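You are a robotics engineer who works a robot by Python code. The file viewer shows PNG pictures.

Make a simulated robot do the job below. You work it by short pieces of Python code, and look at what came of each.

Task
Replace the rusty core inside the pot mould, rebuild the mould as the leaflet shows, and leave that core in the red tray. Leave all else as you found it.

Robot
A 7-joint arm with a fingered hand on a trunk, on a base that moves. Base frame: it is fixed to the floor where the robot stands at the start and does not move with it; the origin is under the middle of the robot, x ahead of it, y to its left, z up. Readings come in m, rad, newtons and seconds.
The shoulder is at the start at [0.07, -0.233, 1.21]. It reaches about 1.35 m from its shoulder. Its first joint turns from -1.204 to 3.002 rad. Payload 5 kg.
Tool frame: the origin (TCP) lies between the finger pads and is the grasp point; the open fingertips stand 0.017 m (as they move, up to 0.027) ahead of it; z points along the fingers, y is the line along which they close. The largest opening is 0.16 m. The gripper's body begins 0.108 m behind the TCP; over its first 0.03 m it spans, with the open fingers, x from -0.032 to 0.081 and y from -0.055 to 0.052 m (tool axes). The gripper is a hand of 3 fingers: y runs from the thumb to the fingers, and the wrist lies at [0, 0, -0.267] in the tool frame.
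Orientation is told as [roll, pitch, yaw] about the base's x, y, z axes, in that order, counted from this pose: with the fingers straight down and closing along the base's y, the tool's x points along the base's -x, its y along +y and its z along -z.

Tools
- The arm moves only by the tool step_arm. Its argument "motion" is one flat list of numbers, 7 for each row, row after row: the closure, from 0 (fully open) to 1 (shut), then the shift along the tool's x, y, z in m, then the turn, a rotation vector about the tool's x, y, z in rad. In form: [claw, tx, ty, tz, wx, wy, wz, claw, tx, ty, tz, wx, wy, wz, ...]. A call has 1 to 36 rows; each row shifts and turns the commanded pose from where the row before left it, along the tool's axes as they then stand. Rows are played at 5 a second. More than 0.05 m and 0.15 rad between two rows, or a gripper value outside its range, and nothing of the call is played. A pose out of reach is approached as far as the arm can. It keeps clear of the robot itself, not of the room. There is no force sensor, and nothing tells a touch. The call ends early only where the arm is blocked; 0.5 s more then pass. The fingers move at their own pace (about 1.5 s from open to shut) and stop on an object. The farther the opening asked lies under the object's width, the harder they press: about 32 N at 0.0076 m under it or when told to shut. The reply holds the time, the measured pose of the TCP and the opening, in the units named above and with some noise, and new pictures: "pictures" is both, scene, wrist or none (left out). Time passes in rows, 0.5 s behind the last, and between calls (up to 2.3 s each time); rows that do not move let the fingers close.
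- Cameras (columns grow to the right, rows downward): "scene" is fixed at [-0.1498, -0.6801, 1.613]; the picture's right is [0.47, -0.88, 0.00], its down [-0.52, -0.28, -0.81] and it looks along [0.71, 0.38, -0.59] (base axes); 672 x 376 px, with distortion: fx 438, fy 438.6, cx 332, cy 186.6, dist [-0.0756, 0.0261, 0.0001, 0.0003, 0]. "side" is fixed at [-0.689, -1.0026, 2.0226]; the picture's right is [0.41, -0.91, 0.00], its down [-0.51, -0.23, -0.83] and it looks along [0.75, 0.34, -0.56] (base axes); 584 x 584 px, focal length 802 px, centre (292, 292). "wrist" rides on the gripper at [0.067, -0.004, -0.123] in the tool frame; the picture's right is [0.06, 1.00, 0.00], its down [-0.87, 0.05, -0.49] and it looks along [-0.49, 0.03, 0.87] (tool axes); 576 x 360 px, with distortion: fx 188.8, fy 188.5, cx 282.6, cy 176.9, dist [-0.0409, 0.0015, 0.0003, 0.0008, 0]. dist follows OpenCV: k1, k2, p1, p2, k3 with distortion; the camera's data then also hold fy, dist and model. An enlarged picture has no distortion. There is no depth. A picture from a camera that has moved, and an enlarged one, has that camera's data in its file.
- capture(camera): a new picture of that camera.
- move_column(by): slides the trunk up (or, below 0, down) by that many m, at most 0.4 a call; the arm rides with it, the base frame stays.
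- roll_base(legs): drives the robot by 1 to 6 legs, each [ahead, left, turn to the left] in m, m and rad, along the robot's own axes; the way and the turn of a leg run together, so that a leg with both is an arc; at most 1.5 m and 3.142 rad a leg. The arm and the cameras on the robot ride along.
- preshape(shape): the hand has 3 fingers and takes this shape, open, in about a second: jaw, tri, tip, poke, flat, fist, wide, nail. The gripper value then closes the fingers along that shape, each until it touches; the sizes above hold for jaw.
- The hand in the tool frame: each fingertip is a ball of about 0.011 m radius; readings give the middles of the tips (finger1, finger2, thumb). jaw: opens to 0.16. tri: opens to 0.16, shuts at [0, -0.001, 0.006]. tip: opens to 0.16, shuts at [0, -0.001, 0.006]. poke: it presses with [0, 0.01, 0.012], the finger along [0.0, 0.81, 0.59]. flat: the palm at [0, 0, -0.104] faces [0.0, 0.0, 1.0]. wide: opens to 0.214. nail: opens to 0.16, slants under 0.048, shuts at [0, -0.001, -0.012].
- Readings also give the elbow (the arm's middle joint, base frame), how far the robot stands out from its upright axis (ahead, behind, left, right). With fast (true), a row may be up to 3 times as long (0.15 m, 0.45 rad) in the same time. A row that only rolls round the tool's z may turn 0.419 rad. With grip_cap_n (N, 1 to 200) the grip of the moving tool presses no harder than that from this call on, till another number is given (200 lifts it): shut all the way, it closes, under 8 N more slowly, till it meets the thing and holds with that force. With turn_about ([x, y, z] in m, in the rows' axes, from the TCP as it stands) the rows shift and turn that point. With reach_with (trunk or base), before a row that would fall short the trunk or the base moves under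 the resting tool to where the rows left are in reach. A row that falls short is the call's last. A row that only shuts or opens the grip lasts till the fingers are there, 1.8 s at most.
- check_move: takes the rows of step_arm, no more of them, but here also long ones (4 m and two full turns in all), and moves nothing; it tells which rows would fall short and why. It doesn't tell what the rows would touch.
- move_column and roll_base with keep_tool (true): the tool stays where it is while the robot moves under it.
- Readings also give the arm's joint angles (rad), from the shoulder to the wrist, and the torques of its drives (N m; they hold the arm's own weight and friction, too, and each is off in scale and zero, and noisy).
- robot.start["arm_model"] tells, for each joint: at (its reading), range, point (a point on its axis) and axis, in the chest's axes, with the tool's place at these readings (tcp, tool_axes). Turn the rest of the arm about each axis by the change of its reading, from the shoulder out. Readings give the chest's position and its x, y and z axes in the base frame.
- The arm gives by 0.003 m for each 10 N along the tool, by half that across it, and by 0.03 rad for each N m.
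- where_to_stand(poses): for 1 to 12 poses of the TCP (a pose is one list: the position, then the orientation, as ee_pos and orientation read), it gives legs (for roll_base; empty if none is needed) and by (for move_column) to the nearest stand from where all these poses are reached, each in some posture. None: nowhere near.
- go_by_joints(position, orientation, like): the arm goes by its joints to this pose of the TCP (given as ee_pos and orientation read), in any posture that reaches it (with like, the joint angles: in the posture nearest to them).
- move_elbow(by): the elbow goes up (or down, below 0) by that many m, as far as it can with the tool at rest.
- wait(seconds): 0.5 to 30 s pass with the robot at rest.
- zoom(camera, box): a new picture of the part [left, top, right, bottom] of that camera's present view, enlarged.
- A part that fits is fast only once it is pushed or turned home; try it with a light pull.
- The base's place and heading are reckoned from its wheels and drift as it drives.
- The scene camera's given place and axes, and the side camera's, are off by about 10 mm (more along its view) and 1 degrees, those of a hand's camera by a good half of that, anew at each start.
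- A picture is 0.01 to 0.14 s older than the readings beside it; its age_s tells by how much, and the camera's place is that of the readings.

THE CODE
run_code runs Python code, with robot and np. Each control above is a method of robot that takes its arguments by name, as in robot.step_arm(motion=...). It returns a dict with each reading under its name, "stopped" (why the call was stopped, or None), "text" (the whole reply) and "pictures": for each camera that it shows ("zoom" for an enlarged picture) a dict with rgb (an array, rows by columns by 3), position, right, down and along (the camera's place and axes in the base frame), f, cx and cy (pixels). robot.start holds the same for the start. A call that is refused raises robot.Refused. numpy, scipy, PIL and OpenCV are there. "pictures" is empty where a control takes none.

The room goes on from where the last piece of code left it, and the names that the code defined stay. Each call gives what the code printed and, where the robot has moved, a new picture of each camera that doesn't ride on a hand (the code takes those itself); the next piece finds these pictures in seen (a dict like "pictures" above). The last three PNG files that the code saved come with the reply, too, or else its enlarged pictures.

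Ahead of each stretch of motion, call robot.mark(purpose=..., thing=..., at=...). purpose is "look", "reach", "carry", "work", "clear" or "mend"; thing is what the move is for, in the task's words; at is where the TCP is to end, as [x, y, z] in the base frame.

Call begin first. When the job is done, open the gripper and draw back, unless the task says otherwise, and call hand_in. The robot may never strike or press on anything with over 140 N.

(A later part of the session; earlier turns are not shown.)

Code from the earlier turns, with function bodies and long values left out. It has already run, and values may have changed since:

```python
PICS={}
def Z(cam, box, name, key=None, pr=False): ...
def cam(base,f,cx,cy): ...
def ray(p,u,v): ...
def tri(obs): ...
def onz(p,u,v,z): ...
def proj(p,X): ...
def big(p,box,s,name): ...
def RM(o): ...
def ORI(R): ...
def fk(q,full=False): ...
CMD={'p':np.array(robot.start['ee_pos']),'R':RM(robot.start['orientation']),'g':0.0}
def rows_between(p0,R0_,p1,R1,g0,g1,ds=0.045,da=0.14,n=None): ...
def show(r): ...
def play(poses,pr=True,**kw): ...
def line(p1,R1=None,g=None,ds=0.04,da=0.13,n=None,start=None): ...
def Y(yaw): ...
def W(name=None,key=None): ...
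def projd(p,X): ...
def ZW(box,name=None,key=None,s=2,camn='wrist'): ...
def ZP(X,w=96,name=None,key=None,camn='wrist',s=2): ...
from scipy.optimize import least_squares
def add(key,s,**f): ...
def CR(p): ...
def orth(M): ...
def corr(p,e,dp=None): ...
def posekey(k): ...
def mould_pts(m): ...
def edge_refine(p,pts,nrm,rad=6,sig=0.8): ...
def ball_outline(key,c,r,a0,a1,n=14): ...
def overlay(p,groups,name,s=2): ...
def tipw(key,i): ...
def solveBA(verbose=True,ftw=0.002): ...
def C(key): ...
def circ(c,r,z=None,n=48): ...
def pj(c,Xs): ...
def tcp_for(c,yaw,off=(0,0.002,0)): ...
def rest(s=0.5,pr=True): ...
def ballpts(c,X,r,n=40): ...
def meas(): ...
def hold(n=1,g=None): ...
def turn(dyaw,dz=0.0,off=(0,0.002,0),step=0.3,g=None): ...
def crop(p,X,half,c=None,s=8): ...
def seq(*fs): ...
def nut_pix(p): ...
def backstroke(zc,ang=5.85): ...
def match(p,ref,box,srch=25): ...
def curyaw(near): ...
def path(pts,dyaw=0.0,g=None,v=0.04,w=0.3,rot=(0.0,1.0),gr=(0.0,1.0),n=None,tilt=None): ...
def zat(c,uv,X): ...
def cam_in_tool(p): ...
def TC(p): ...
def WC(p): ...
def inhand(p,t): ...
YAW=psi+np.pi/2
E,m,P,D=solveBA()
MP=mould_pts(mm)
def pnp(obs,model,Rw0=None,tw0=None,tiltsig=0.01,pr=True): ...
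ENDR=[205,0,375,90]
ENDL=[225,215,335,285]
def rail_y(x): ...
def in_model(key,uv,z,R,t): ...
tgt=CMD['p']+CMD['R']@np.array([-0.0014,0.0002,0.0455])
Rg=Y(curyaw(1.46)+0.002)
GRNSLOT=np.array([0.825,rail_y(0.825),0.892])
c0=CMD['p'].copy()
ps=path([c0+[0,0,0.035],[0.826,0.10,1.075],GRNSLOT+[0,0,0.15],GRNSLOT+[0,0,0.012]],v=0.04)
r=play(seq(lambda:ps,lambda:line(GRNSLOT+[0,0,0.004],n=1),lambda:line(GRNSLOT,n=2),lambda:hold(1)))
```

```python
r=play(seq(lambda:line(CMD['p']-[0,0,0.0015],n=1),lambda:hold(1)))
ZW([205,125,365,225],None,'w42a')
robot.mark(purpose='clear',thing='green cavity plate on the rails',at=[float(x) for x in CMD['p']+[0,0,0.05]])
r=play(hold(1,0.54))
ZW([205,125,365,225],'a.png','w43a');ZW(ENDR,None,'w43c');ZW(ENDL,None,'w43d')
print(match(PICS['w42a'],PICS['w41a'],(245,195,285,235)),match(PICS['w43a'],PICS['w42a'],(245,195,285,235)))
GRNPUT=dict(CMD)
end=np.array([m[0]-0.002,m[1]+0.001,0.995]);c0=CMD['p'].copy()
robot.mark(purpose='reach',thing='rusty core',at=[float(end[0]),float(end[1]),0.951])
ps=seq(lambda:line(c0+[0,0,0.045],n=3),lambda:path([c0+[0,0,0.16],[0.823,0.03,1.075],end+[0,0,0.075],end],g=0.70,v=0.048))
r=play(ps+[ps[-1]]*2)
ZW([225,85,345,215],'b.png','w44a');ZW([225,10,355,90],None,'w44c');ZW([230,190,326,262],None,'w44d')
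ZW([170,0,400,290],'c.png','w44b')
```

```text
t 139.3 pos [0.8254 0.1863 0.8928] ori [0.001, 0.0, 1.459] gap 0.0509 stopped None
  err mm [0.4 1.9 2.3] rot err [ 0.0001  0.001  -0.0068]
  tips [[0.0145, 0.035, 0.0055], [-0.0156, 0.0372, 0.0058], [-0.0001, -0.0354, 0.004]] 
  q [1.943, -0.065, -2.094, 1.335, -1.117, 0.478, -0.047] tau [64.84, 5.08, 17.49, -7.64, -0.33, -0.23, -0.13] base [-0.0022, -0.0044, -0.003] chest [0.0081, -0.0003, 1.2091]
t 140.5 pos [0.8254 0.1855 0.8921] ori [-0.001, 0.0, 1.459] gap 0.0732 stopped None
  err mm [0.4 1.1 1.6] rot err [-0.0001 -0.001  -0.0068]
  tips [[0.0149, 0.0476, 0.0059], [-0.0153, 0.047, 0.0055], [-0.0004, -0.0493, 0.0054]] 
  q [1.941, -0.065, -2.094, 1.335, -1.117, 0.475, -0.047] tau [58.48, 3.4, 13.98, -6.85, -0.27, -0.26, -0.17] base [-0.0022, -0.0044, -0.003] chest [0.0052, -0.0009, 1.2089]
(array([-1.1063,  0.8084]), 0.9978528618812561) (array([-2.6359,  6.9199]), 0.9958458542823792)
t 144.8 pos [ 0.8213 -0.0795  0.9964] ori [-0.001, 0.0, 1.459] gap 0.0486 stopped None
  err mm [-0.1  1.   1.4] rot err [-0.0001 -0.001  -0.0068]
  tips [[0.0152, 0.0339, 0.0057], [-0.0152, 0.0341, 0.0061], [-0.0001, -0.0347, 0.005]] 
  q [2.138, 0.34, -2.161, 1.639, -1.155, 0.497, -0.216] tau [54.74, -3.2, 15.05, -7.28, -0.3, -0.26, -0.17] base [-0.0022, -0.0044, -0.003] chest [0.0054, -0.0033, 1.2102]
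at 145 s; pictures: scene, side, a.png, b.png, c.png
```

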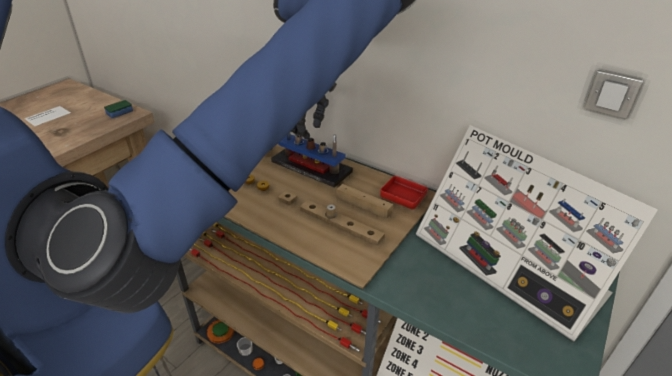

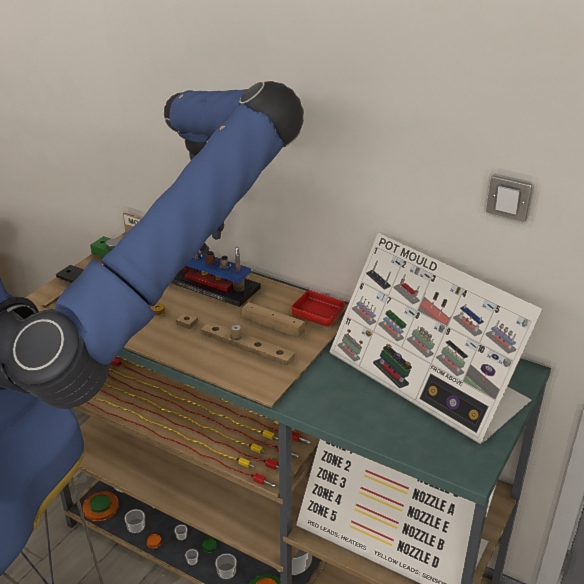

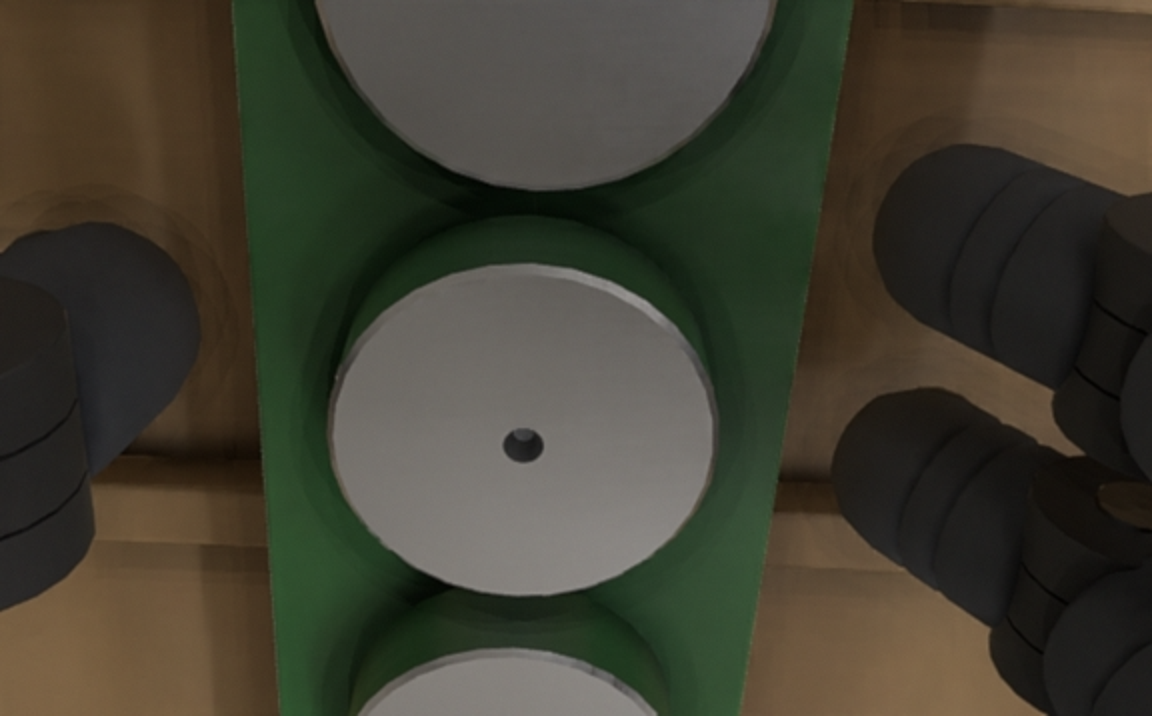

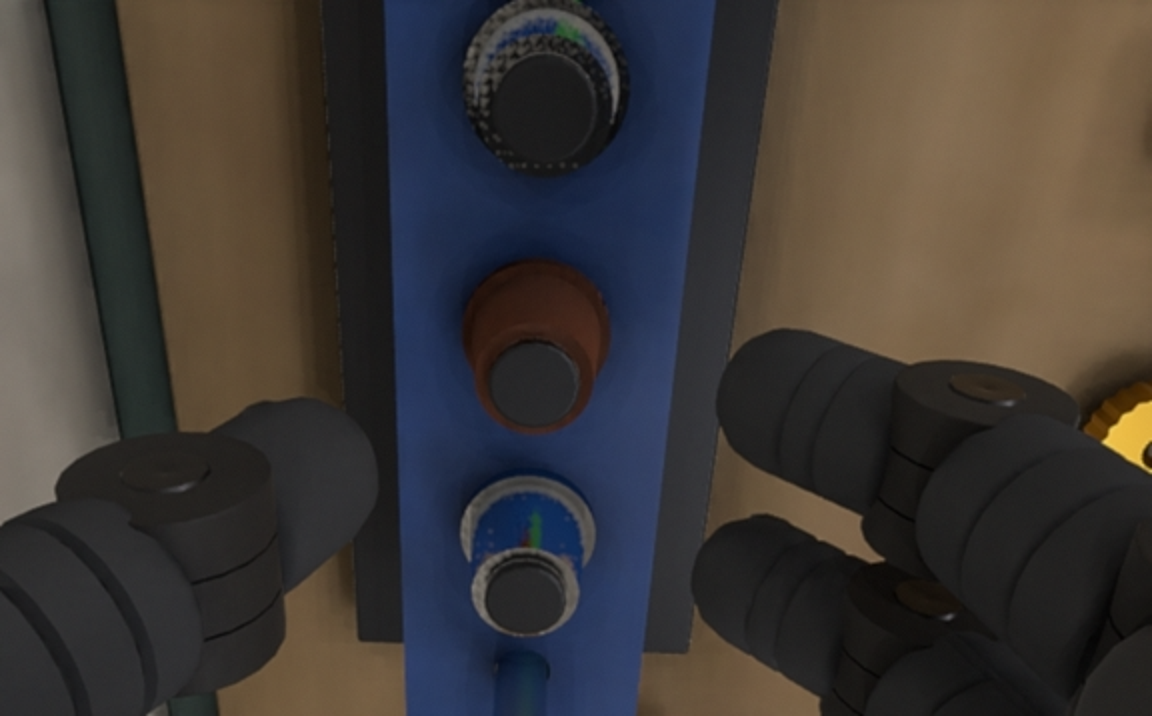

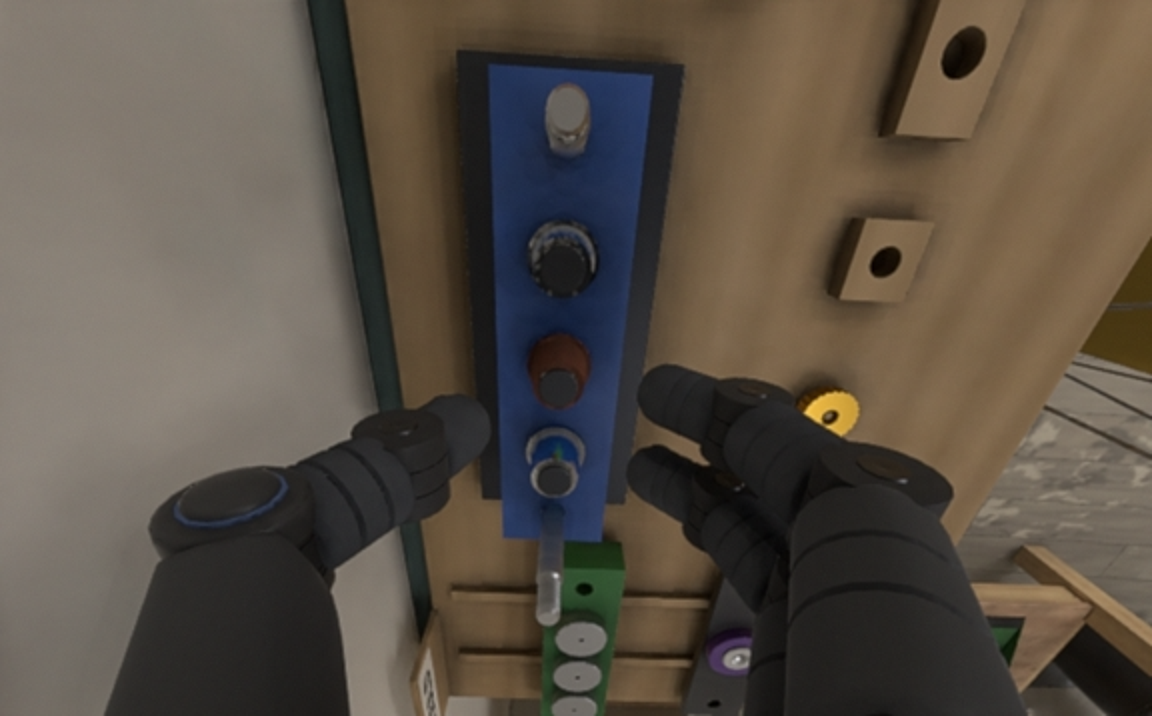

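```python
cS=corr(PICS['sc41'],E['scene']);cen=np.array([m[0],m[1],0.])
psi=m[2];wv=np.array([np.cos(psi),np.sin(psi),0]);uv_=np.array([-np.sin(psi),np.cos(psi),0])
print('stud top z',zat(cS,(1061,238),P['studR']))
print('head top z',zat(cS,(684,298),cen),zat(cS,(495,232),cen+uv_*0.0445),zat(cS,(879,369),cen-uv_*0.0445))
print('pin foot z',zat(cS,(691,620),cen),'red top',zat(cS,(340,590),cen+uv_*0.065-wv*0.024))
d0=(cen+[0,0,0.95]-cS['position'])@cS['along'];k=d0/cS['f']/2
print('mm per px',k*1000,'head',82*k,'core top',111*k,'core foot',128*k,'flange',151*k,'pin',23*k)
Xs=[circ(cen,0.0075,0.9597,24),circ(cen,0.0075,0.9562,24),circ(cen,0.010,0.956,24),circ(cen,0.014,0.934,32),circ(cen,0.014,0.930,32)]
overlay(PICS['sc41'],[pj(cS,x) for x in Xs],'a.png')
big(PICS['w44c'],(0,0,576,358),2,'b.png');big(PICS['w44d'],(0,0,576,358),2,'c.png')
```

```text
stud top z 0.9994465875663322
head top z 0.9593764695172361 0.9591418092684625 0.9590021123391286
pin foot z 0.8880081006841553 red top 0.883856065863588
mm per px 0.18832994164389835 head 0.015443055214799665 core top 0.020904623522472715 core foot 0.024106232530418988 flange 0.02843782118822865 pin 0.004331588657809662
at 145 s; pictures: a.png, b.png, c.png
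```

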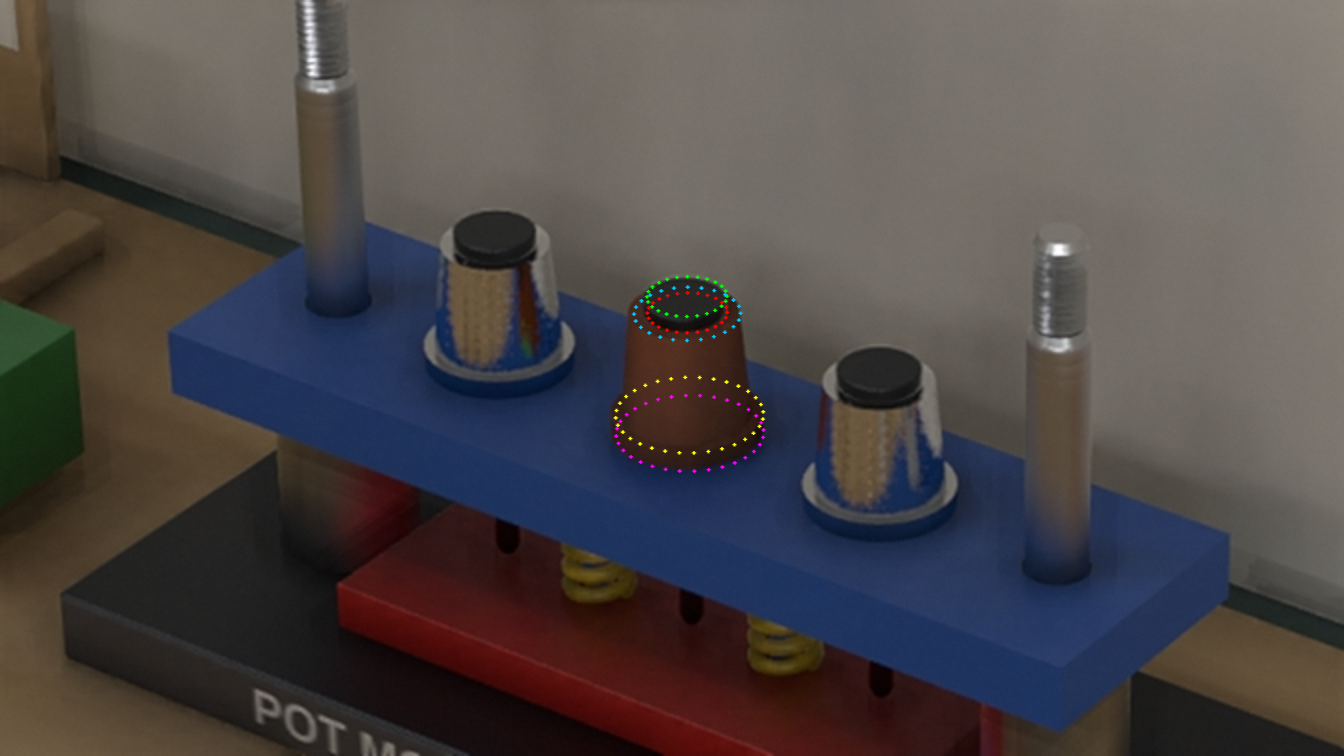

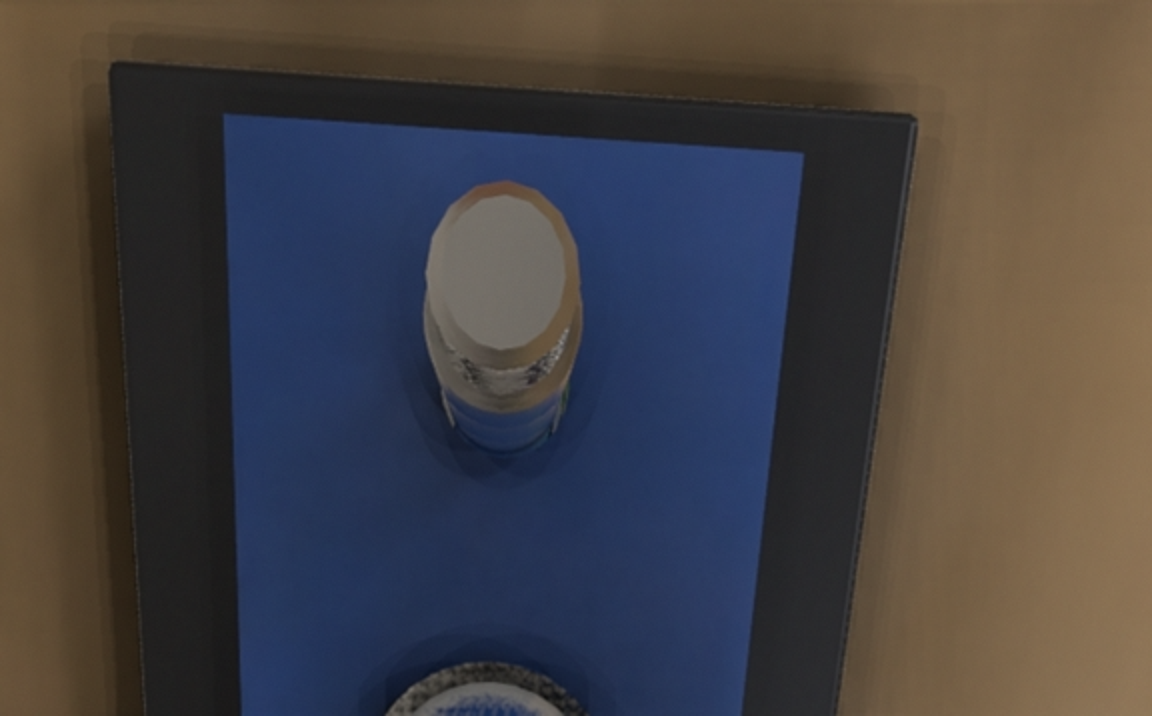

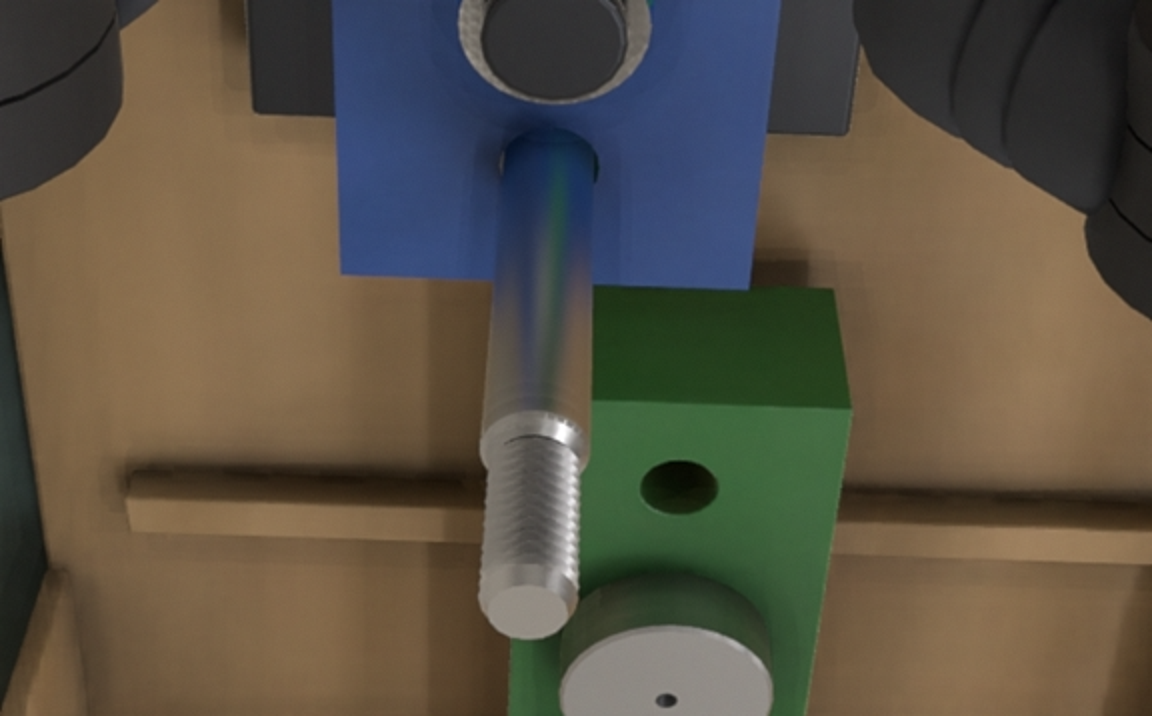

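```python
for a,sa in(('f',-1),('b',1)):
    for b_,sb in(('l',1),('r',-1)):MP[f'bl_{a}{b_}']=np.array([0.0274*sa,0.1043*sb,0.9305])
ob=[('w44c','bl_br',(223,114)),('w44c','bl_fr',(804,154)),('w44c','studR',(503,272)),('w44d','bl_bl',(341,274)),('w44d','bl_fl',(749,290)),('w44d','studL',(528,612)),
    ('w44c','b_br',(110,62)),('w44c','b_fr',(917,116)),('w44d','b_bl',(252,113)),('w44d','b_fl',(849,135))]
R_,t_=pnp(ob,MP)
hc=in_model('w44a',(534,385),0.9597,R_,t_);print('head centre',hc)
ct=R_@np.array([0,-0.0002,0.9455])+t_;print('core at grip height, tool',ct)
CORE_T=np.array([0,0.0032,0.0055])
tgt=CMD['p']+CMD['R']@(ct-CORE_T);print(tgt)
r=play(seq(lambda:line(tgt+[0,0,0.014],g=0.77,n=2),lambda:line(tgt,n=2),lambda:hold(1)))
ZW([225,130,345,205],'a.png','w45a')
ZW([282,120,338,168],'b.png','sc45',camn='scene')
```

```text
pnp: offset from prior (as seen from the command) mm [-0.1  -1.01 -0.6 ] rot mrad [-1.3  2.3  4.9] res px [ 3.1  0.3 -5.5 -1.5  0.8 -0.1  2.   1.5 -3.9 -0.2  0.5  1.9  1.1 -0.7
  0.8 -0.2  3.2 -0.8 -2.2 -0.3]
head centre [-0.0001 -0.0007  0.9597]
core at grip height, tool [ 0.002  -0.0021  0.0501]
[ 0.8265 -0.083   0.9504]
t 146.3 pos [ 0.8272 -0.0825  0.9513] ori [-0.001, 0.0, 1.459] gap 0.0359 stopped None
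  err mm [0.7 0.5 0.9] rot err [-0.0001 -0.001  -0.0068]
  tips [[0.0148, 0.0291, 0.0062], [-0.0153, 0.0297, 0.0076], [0.0004, -0.0298, 0.0051]] 
  q [2.08, 0.344, -2.171, 1.632, -1.129, 0.445, -0.216] tau [55.18, -4.04, 15.29, -5.95, -0.13, -0.14, -0.2] base [-0.0022, -0.0044, -0.003] chest [0.0054, -0.0032, 1.2102]
at 146 s; pictures: scene, side, a.png, b.png
```

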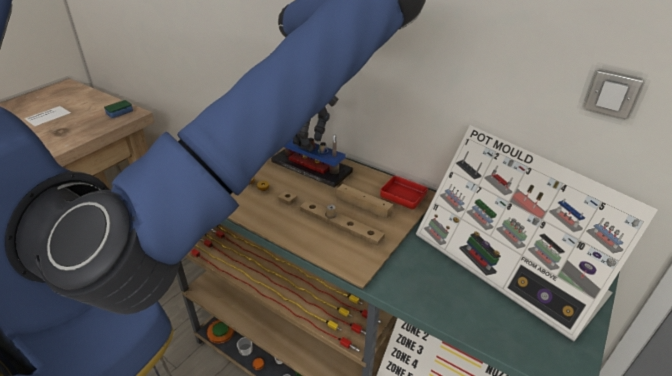

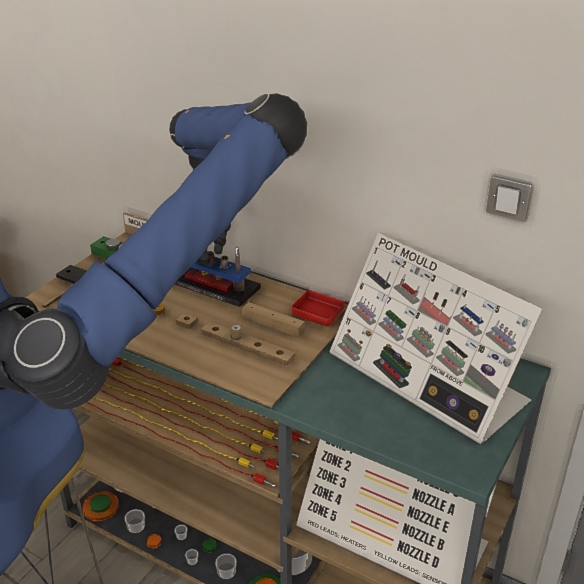

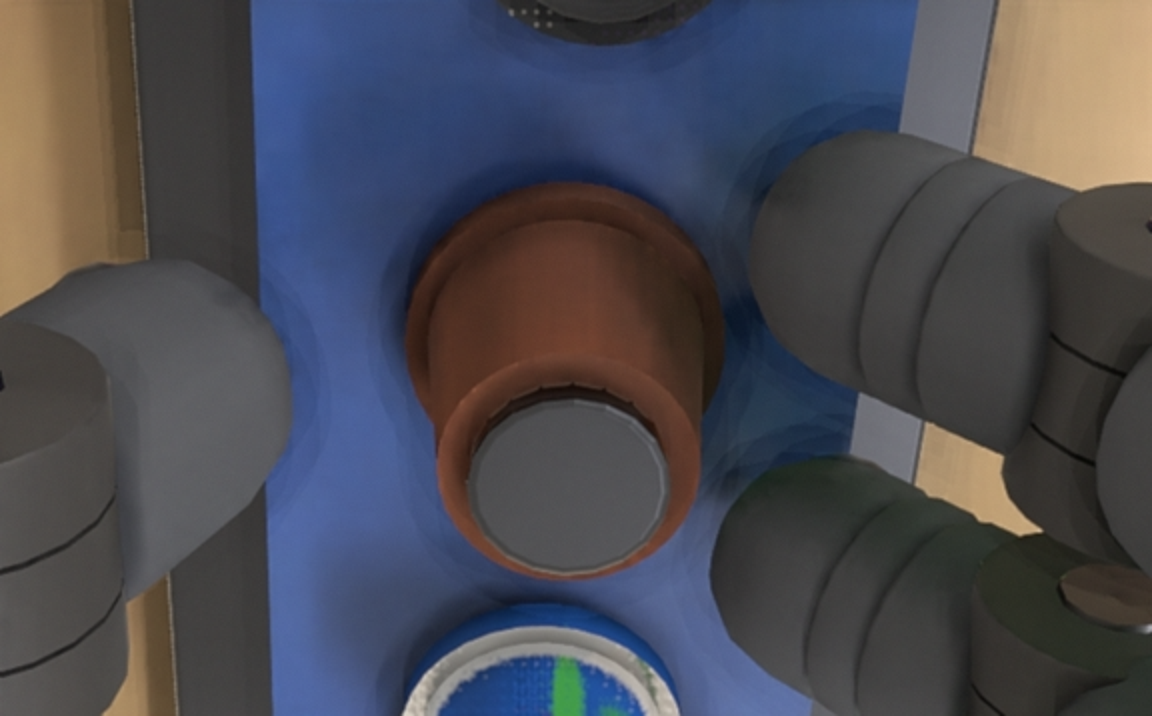

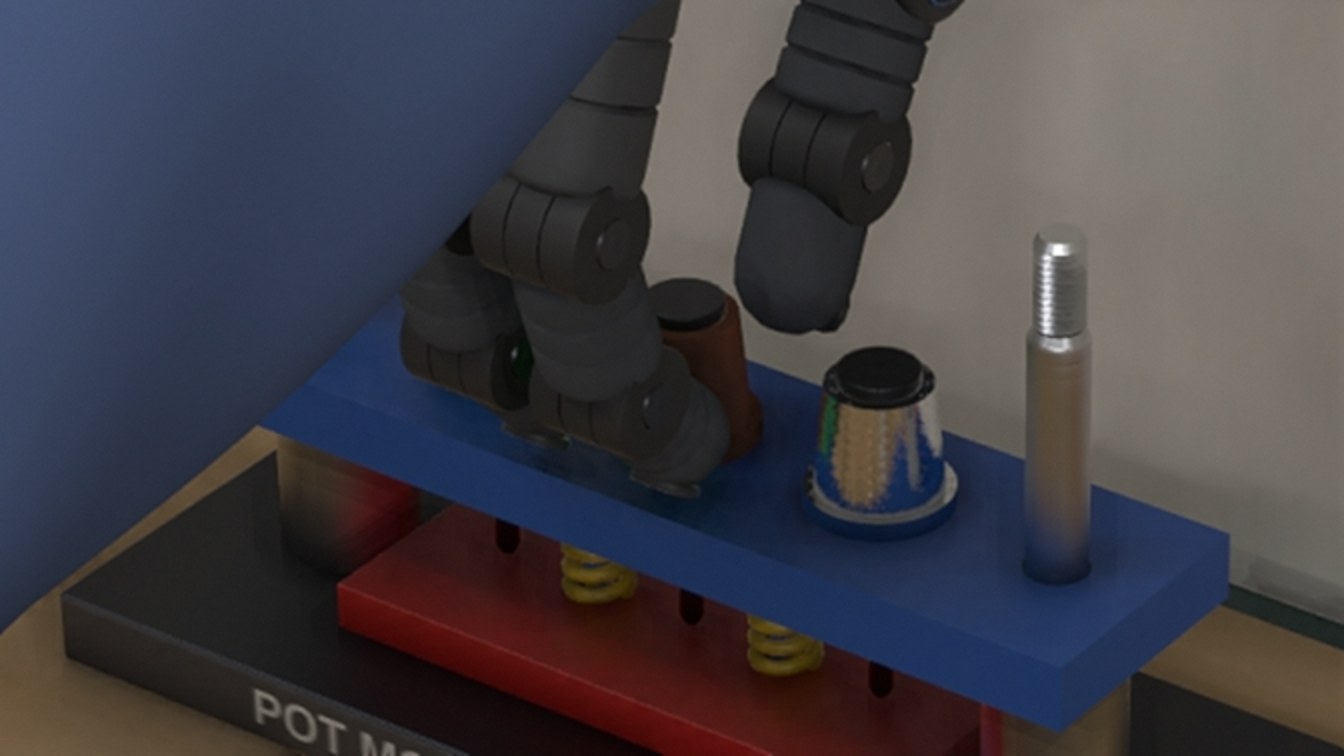

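```python
def fit_circle(key,c0,r,a0=0,a1=360,n=48,rad=6,fixz=False,iters=3,freer=False):
    p=PICS[key];c=TC(p);x=np.r_[c0,r].astype(float);a=np.radians(np.linspace(a0,a1,n,endpoint=False))
    ring=lambda x,s=1:pj(c,np.stack([x[0]+x[3]*s*np.cos(a),x[1]+x[3]*s*np.sin(a),np.full(n,x[2])],1))
    idx=[0,1]+([] if fixz else [2])+([3] if freer else [])
    for it in range(iters):
        q=ring(x);N=ring(x,1.02)-q;N/=np.linalg.norm(N,axis=1)[:,None]
        e,st=edge_refine(p,q,N,rad if it==0 else 3)
        def res(y):
            z=x.copy();z[idx]=y;return ((ring(z)-e)*N).sum(1)
        so=least_squares(res,x[idx],loss='cauchy',f_scale=0.5,x_scale=0.001);x[idx]=so.x
    return x,float(np.median(np.abs(so.fun))),ring(x)
CB=[225,130,345,205]
g0=onz(TC(PICS['w45a']),569/2,487/2,-0.009);print(g0,fit_circle('w45a',g0,0.0077,90,270)[:2])
r=play(hold(1,1.0),grip_cap_n=15)
ZW(CB,'a.png','w46a');COREGRIP=dict(CMD)
robot.mark(purpose='carry',thing='rusty core with its pin to the core rack',at=[0.644,-0.192,0.895])
r=play(line(CMD['p']+[0,0,0.008],n=2))
ZW(CB,'b.png','w47a')
ZW([282,120,338,168],'c.png','sc47',camn='scene')
```

```text
[ 0.0005  0.0039 -0.009 ] (array([-0.0003,  0.0037, -0.0076,  0.0077]), 0.3418037613739596)
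t 147.9 pos [ 0.8273 -0.0825  0.9508] ori [-0.001, 0.0, 1.459] gap 0.0123 stopped None
  err mm [0.8 0.5 0.4] rot err [-0.0001 -0.001  -0.0068]
  tips [[0.0148, 0.0157, 0.0061], [-0.015, 0.017, 0.0059], [-0.0001, -0.0162, 0.0041]] 
  q [2.08, 0.342, -2.171, 1.632, -1.129, 0.445, -0.216] tau [57.12, -4.1, 15.82, -6.37, -0.19, -0.34, -0.16] base [-0.0022, -0.0044, -0.003] chest [0.0055, -0.0033, 1.2102]
t 148.6 pos [ 0.8271 -0.0817  0.9589] ori [-0.001, 0.0, 1.459] gap 0.0128 stopped None
  err mm [0.6 1.3 0.5] rot err [-0.0001 -0.001  -0.0068]
  tips [[0.0148, 0.0157, 0.0061], [-0.015, 0.017, 0.0059], [-0.0001, -0.0162, 0.0041]] 
  q [2.089, 0.344, -2.168, 1.632, -1.136, 0.452, -0.218] tau [55.56, -3.95, 16.16, -7.44, -0.21, -0.35, -0.19] base [-0.0022, -0.0044, -0.003] chest [0.0054, -0.0033, 1.2102]
at 149 s; pictures: scene, side, a.png, b.png, c.png
```

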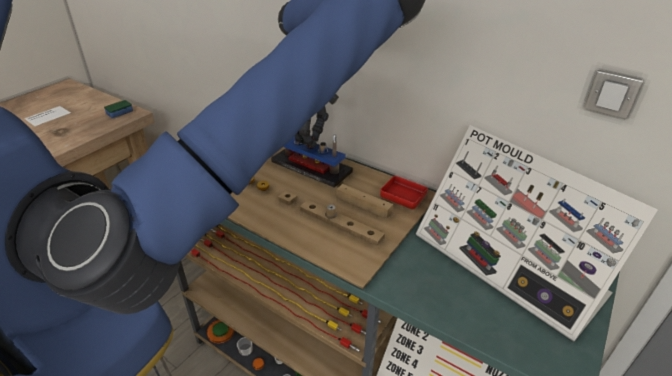

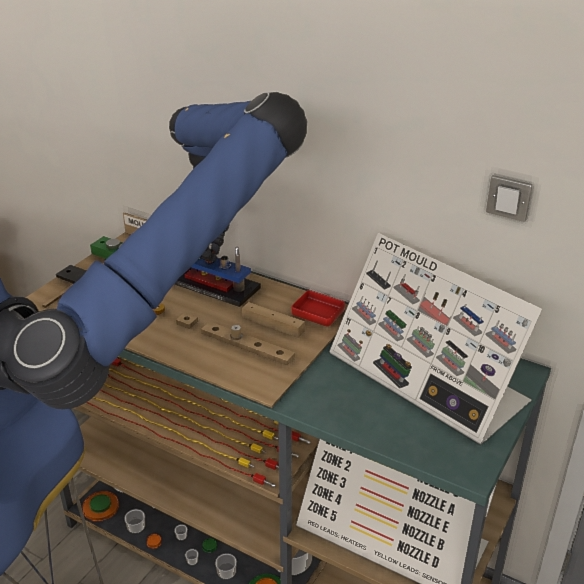

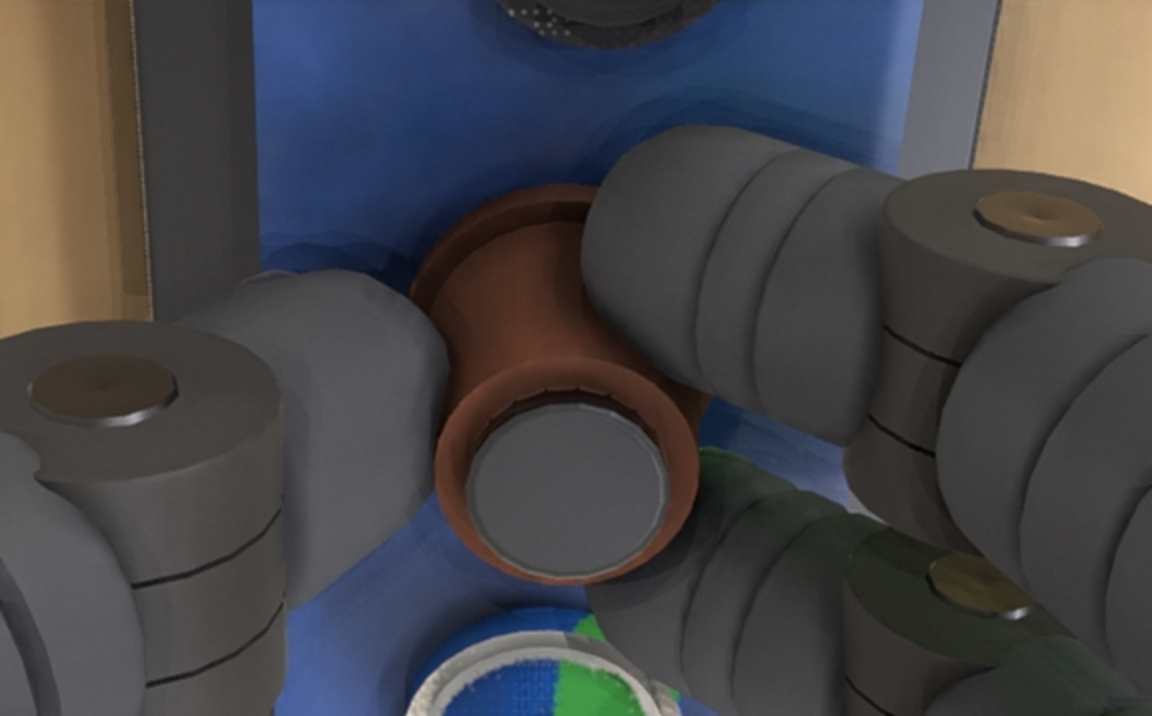

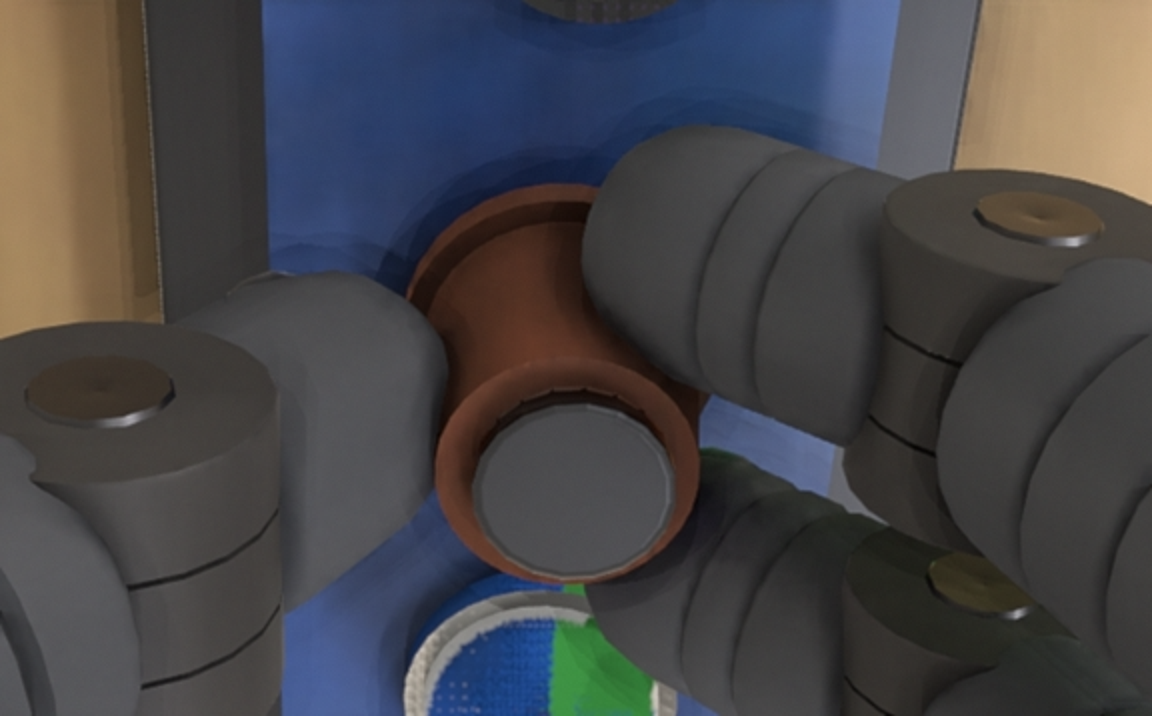

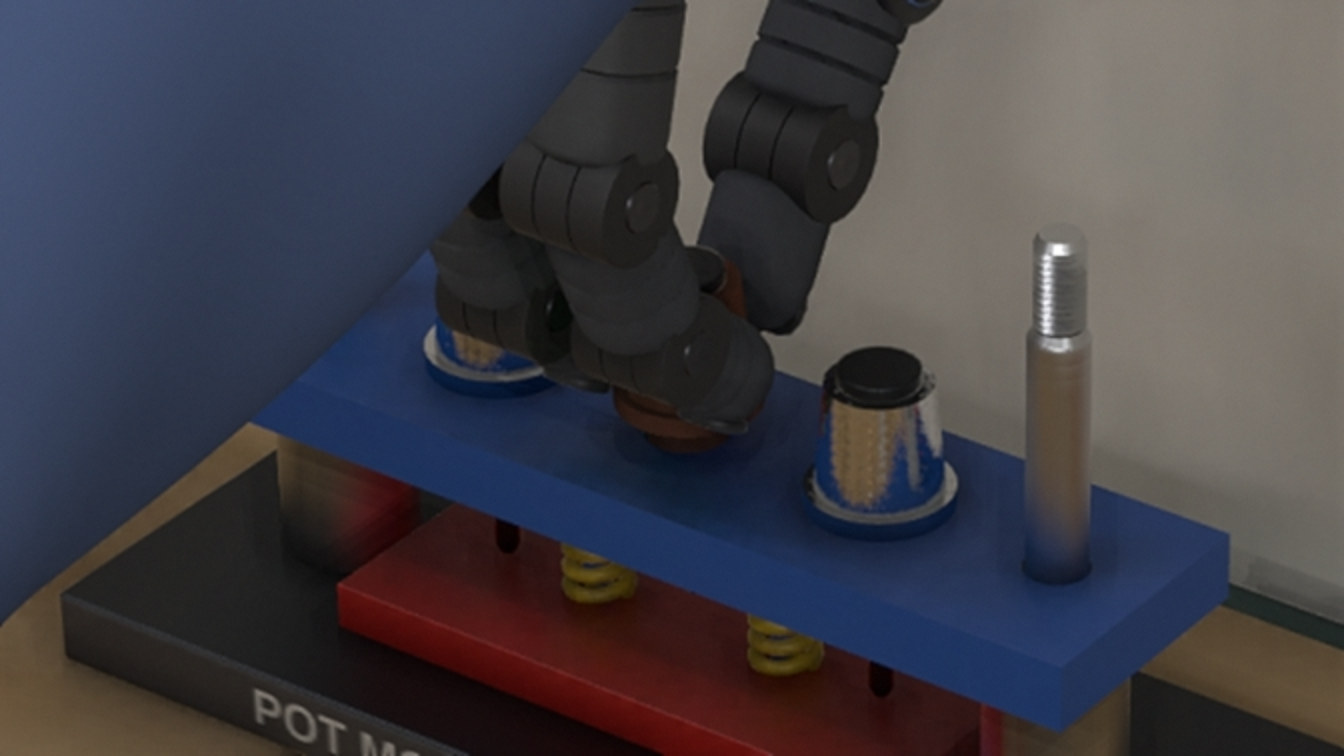

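```python
h1=P['hole1'];end=tcp_for([h1[0],h1[1],0.958],YAW,(0,0.0036,0));c0=CMD['p'].copy()
ps=seq(lambda:line(c0+[0,0,0.012],n=1),lambda:line(c0+[0,0,0.05],n=3),lambda:path([c0+[0,0,0.075],[0.74,-0.11,1.035],end+[0,0,0.05],end],v=0.04))
r=play(ps+[ps[-1]]*2)
ZW([225,100,345,205],'a.png','w48a')
ZW([280,150,360,225],'b.png','sc48',camn='scene')
ZW([170,0,400,290],'c.png','w48b')
```

```text
t 151.7 pos [ 0.644  -0.1901  0.9577] ori [-0.003, 0.0, 1.459] gap 0.0119 stopped None
  err mm [-0.3  2.1 -0.3] rot err [-0.0003 -0.003  -0.0068]
  tips [[0.0148, 0.0157, 0.0061], [-0.015, 0.017, 0.0059], [-0.0001, -0.0162, 0.0041]] 
  q [2.213, 0.646, -2.178, 2.142, -1.147, 0.314, -0.051] tau [43.8, -9.85, 15.24, -4.79, -0.34, -0.36, -0.21] base [-0.0022, -0.0044, -0.003] chest [0.0039, -0.0044, 1.2104]
at 152 s; pictures: scene, side, a.png, b.png, c.png
```

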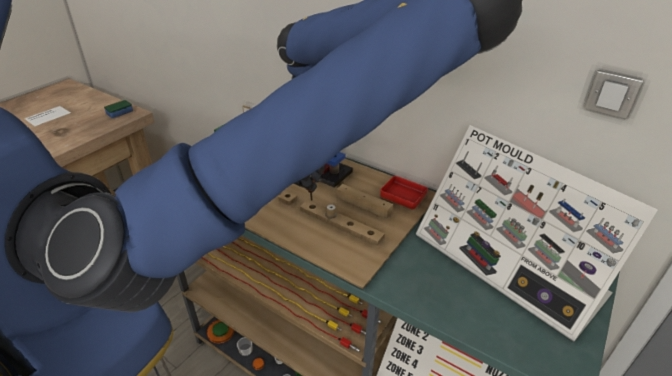

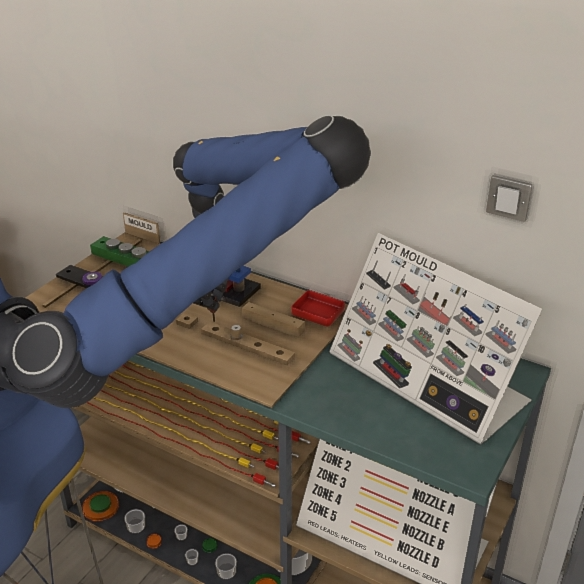

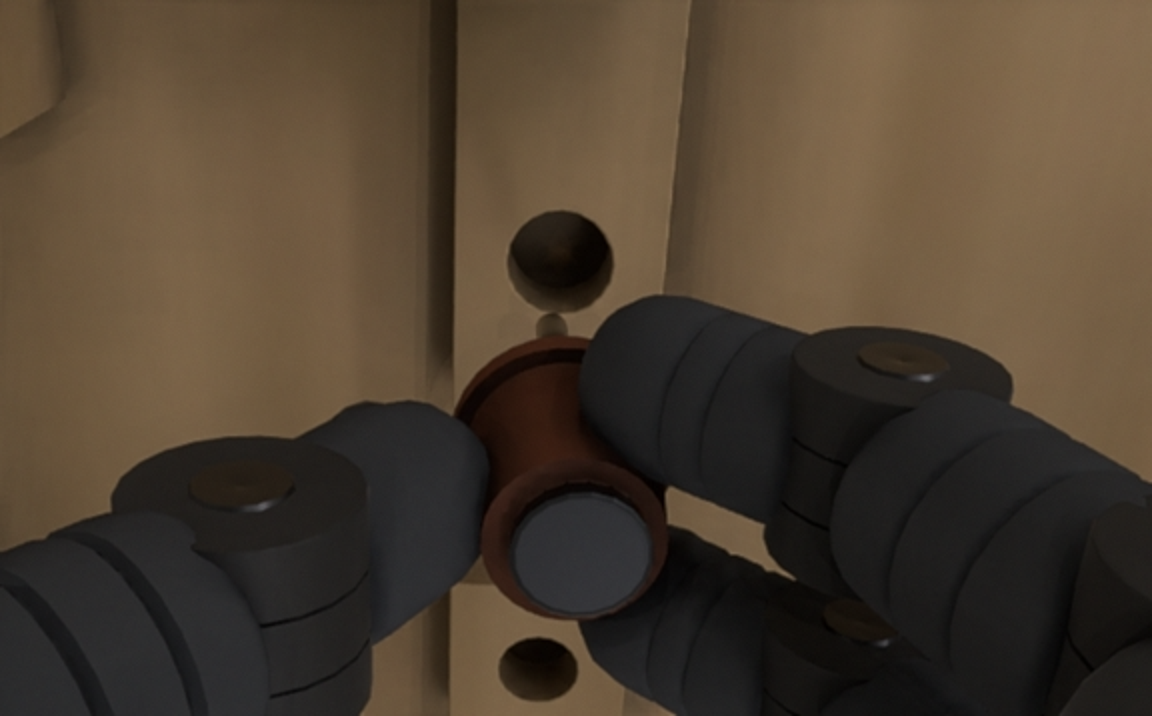

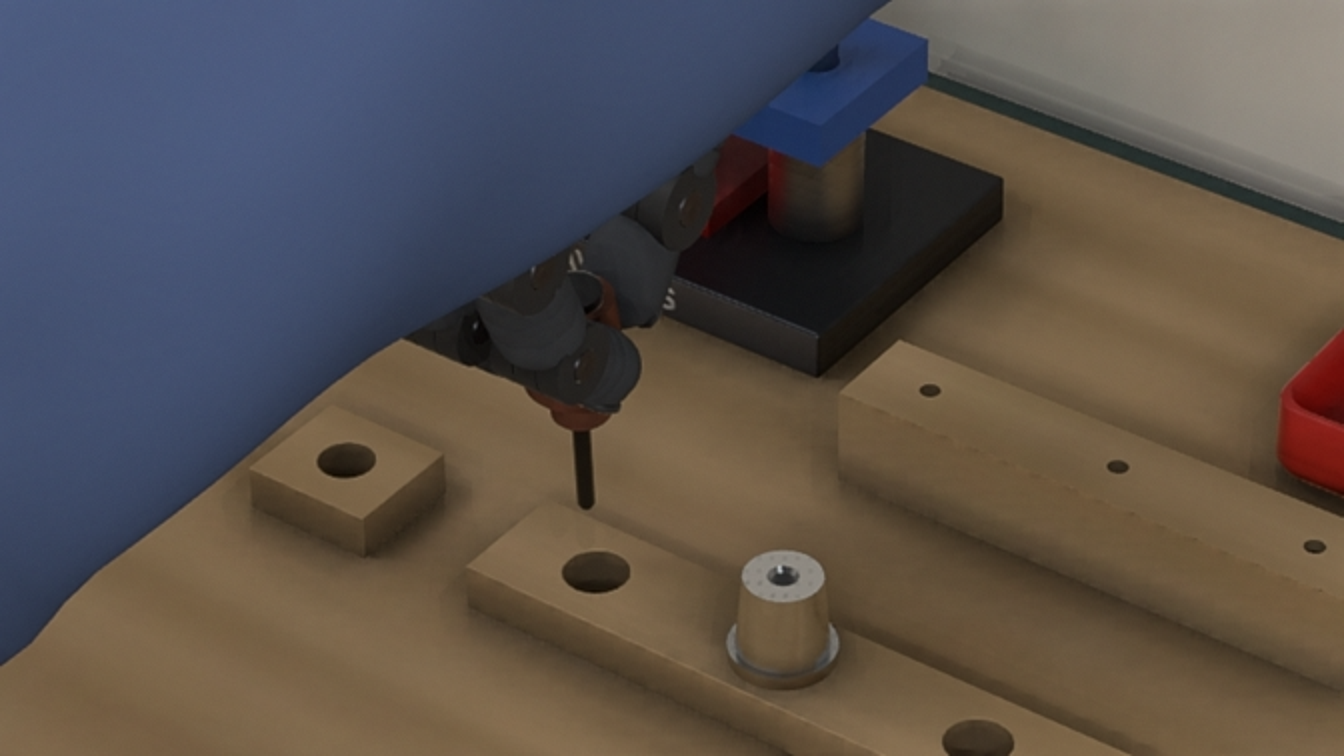

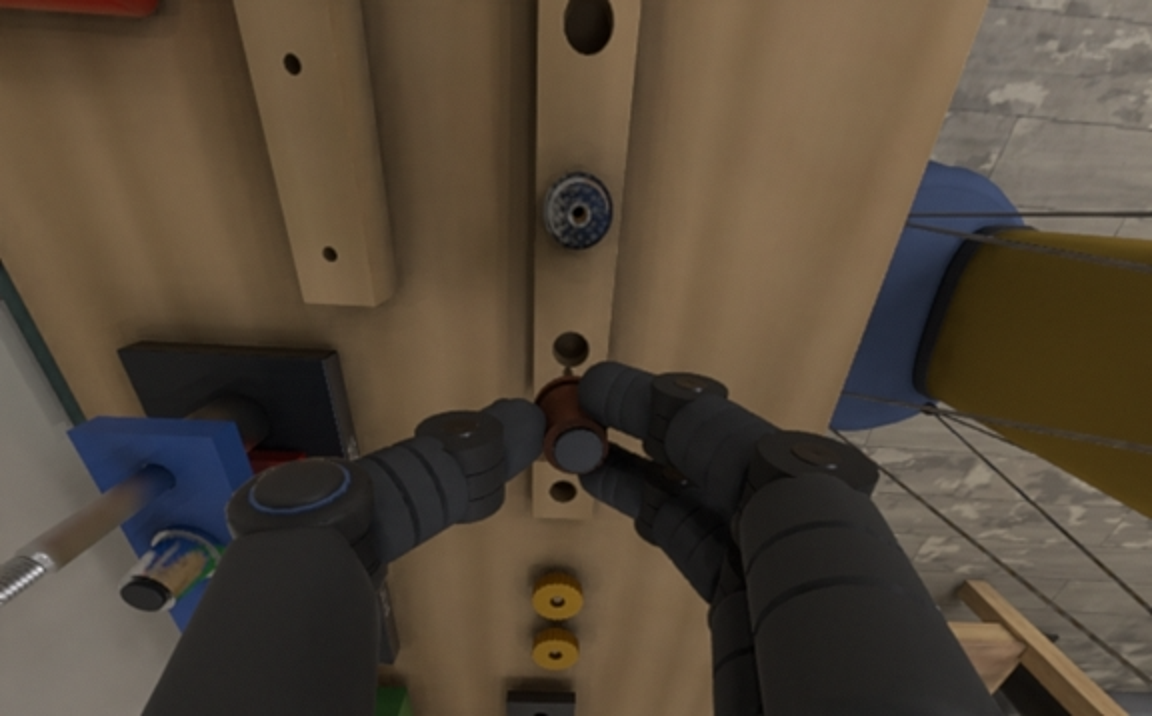

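```python
ZW(CB,None,'w48c');ZW([250,115,320,165],None,'w48d')
for k in('w45a','w46a','w47a','w48c'):
    top=fit_circle(k,[0,0.0037,-0.0052],0.0105,100,260,fixz=True);fl=fit_circle(k,[0,0.0037,0.0205],0.0142,-55,5,fixz=True,n=24,rad=8)
    print(k,'top',top[0]*1000,top[1],'flange',fl[0]*1000,fl[1])
overlay(PICS['w48c'],[top[2],fl[2]],'a.png')
g0=onz(TC(PICS['w48a']),560/2,261/2,0.0835);ho=fit_circle('w48d',g0,0.009,fixz=True,freer=True);print('hole',ho[0]*1000,ho[1])
print('pin tip',onz(TC(PICS['w48a']),551/2,326/2,0.063)*1000)
overlay(PICS['w48d'],[ho[2]],'b.png')
```

```text
w45a top [-0.0285  3.8785 -5.2    10.5   ] 0.2599680597563455 flange [-0.1506  3.965  20.5    14.2   ] 0.037995447136177016
w46a top [-0.4741  3.7906 -5.2    10.5   ] 0.19177728340981967 flange [-0.329   3.7599 20.5    14.2   ] 0.17805799389069638
w47a top [-0.4562  3.7954 -5.2    10.5   ] 0.20900400926894336 flange [-0.3137  3.5225 20.5    14.2   ] 0.057676832580482604
w48c top [-0.1548  4.234  -5.2    10.5   ] 0.24357728088501002 flange [-0.1841  3.4003 20.5    14.2   ] 0.017958287757218604
hole [ 3.1152  3.276  83.5     8.9995] 0.2632616822896403
pin tip [-0.5949  1.8965 63.    ]
at 152 s; pictures: a.png, b.png
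```

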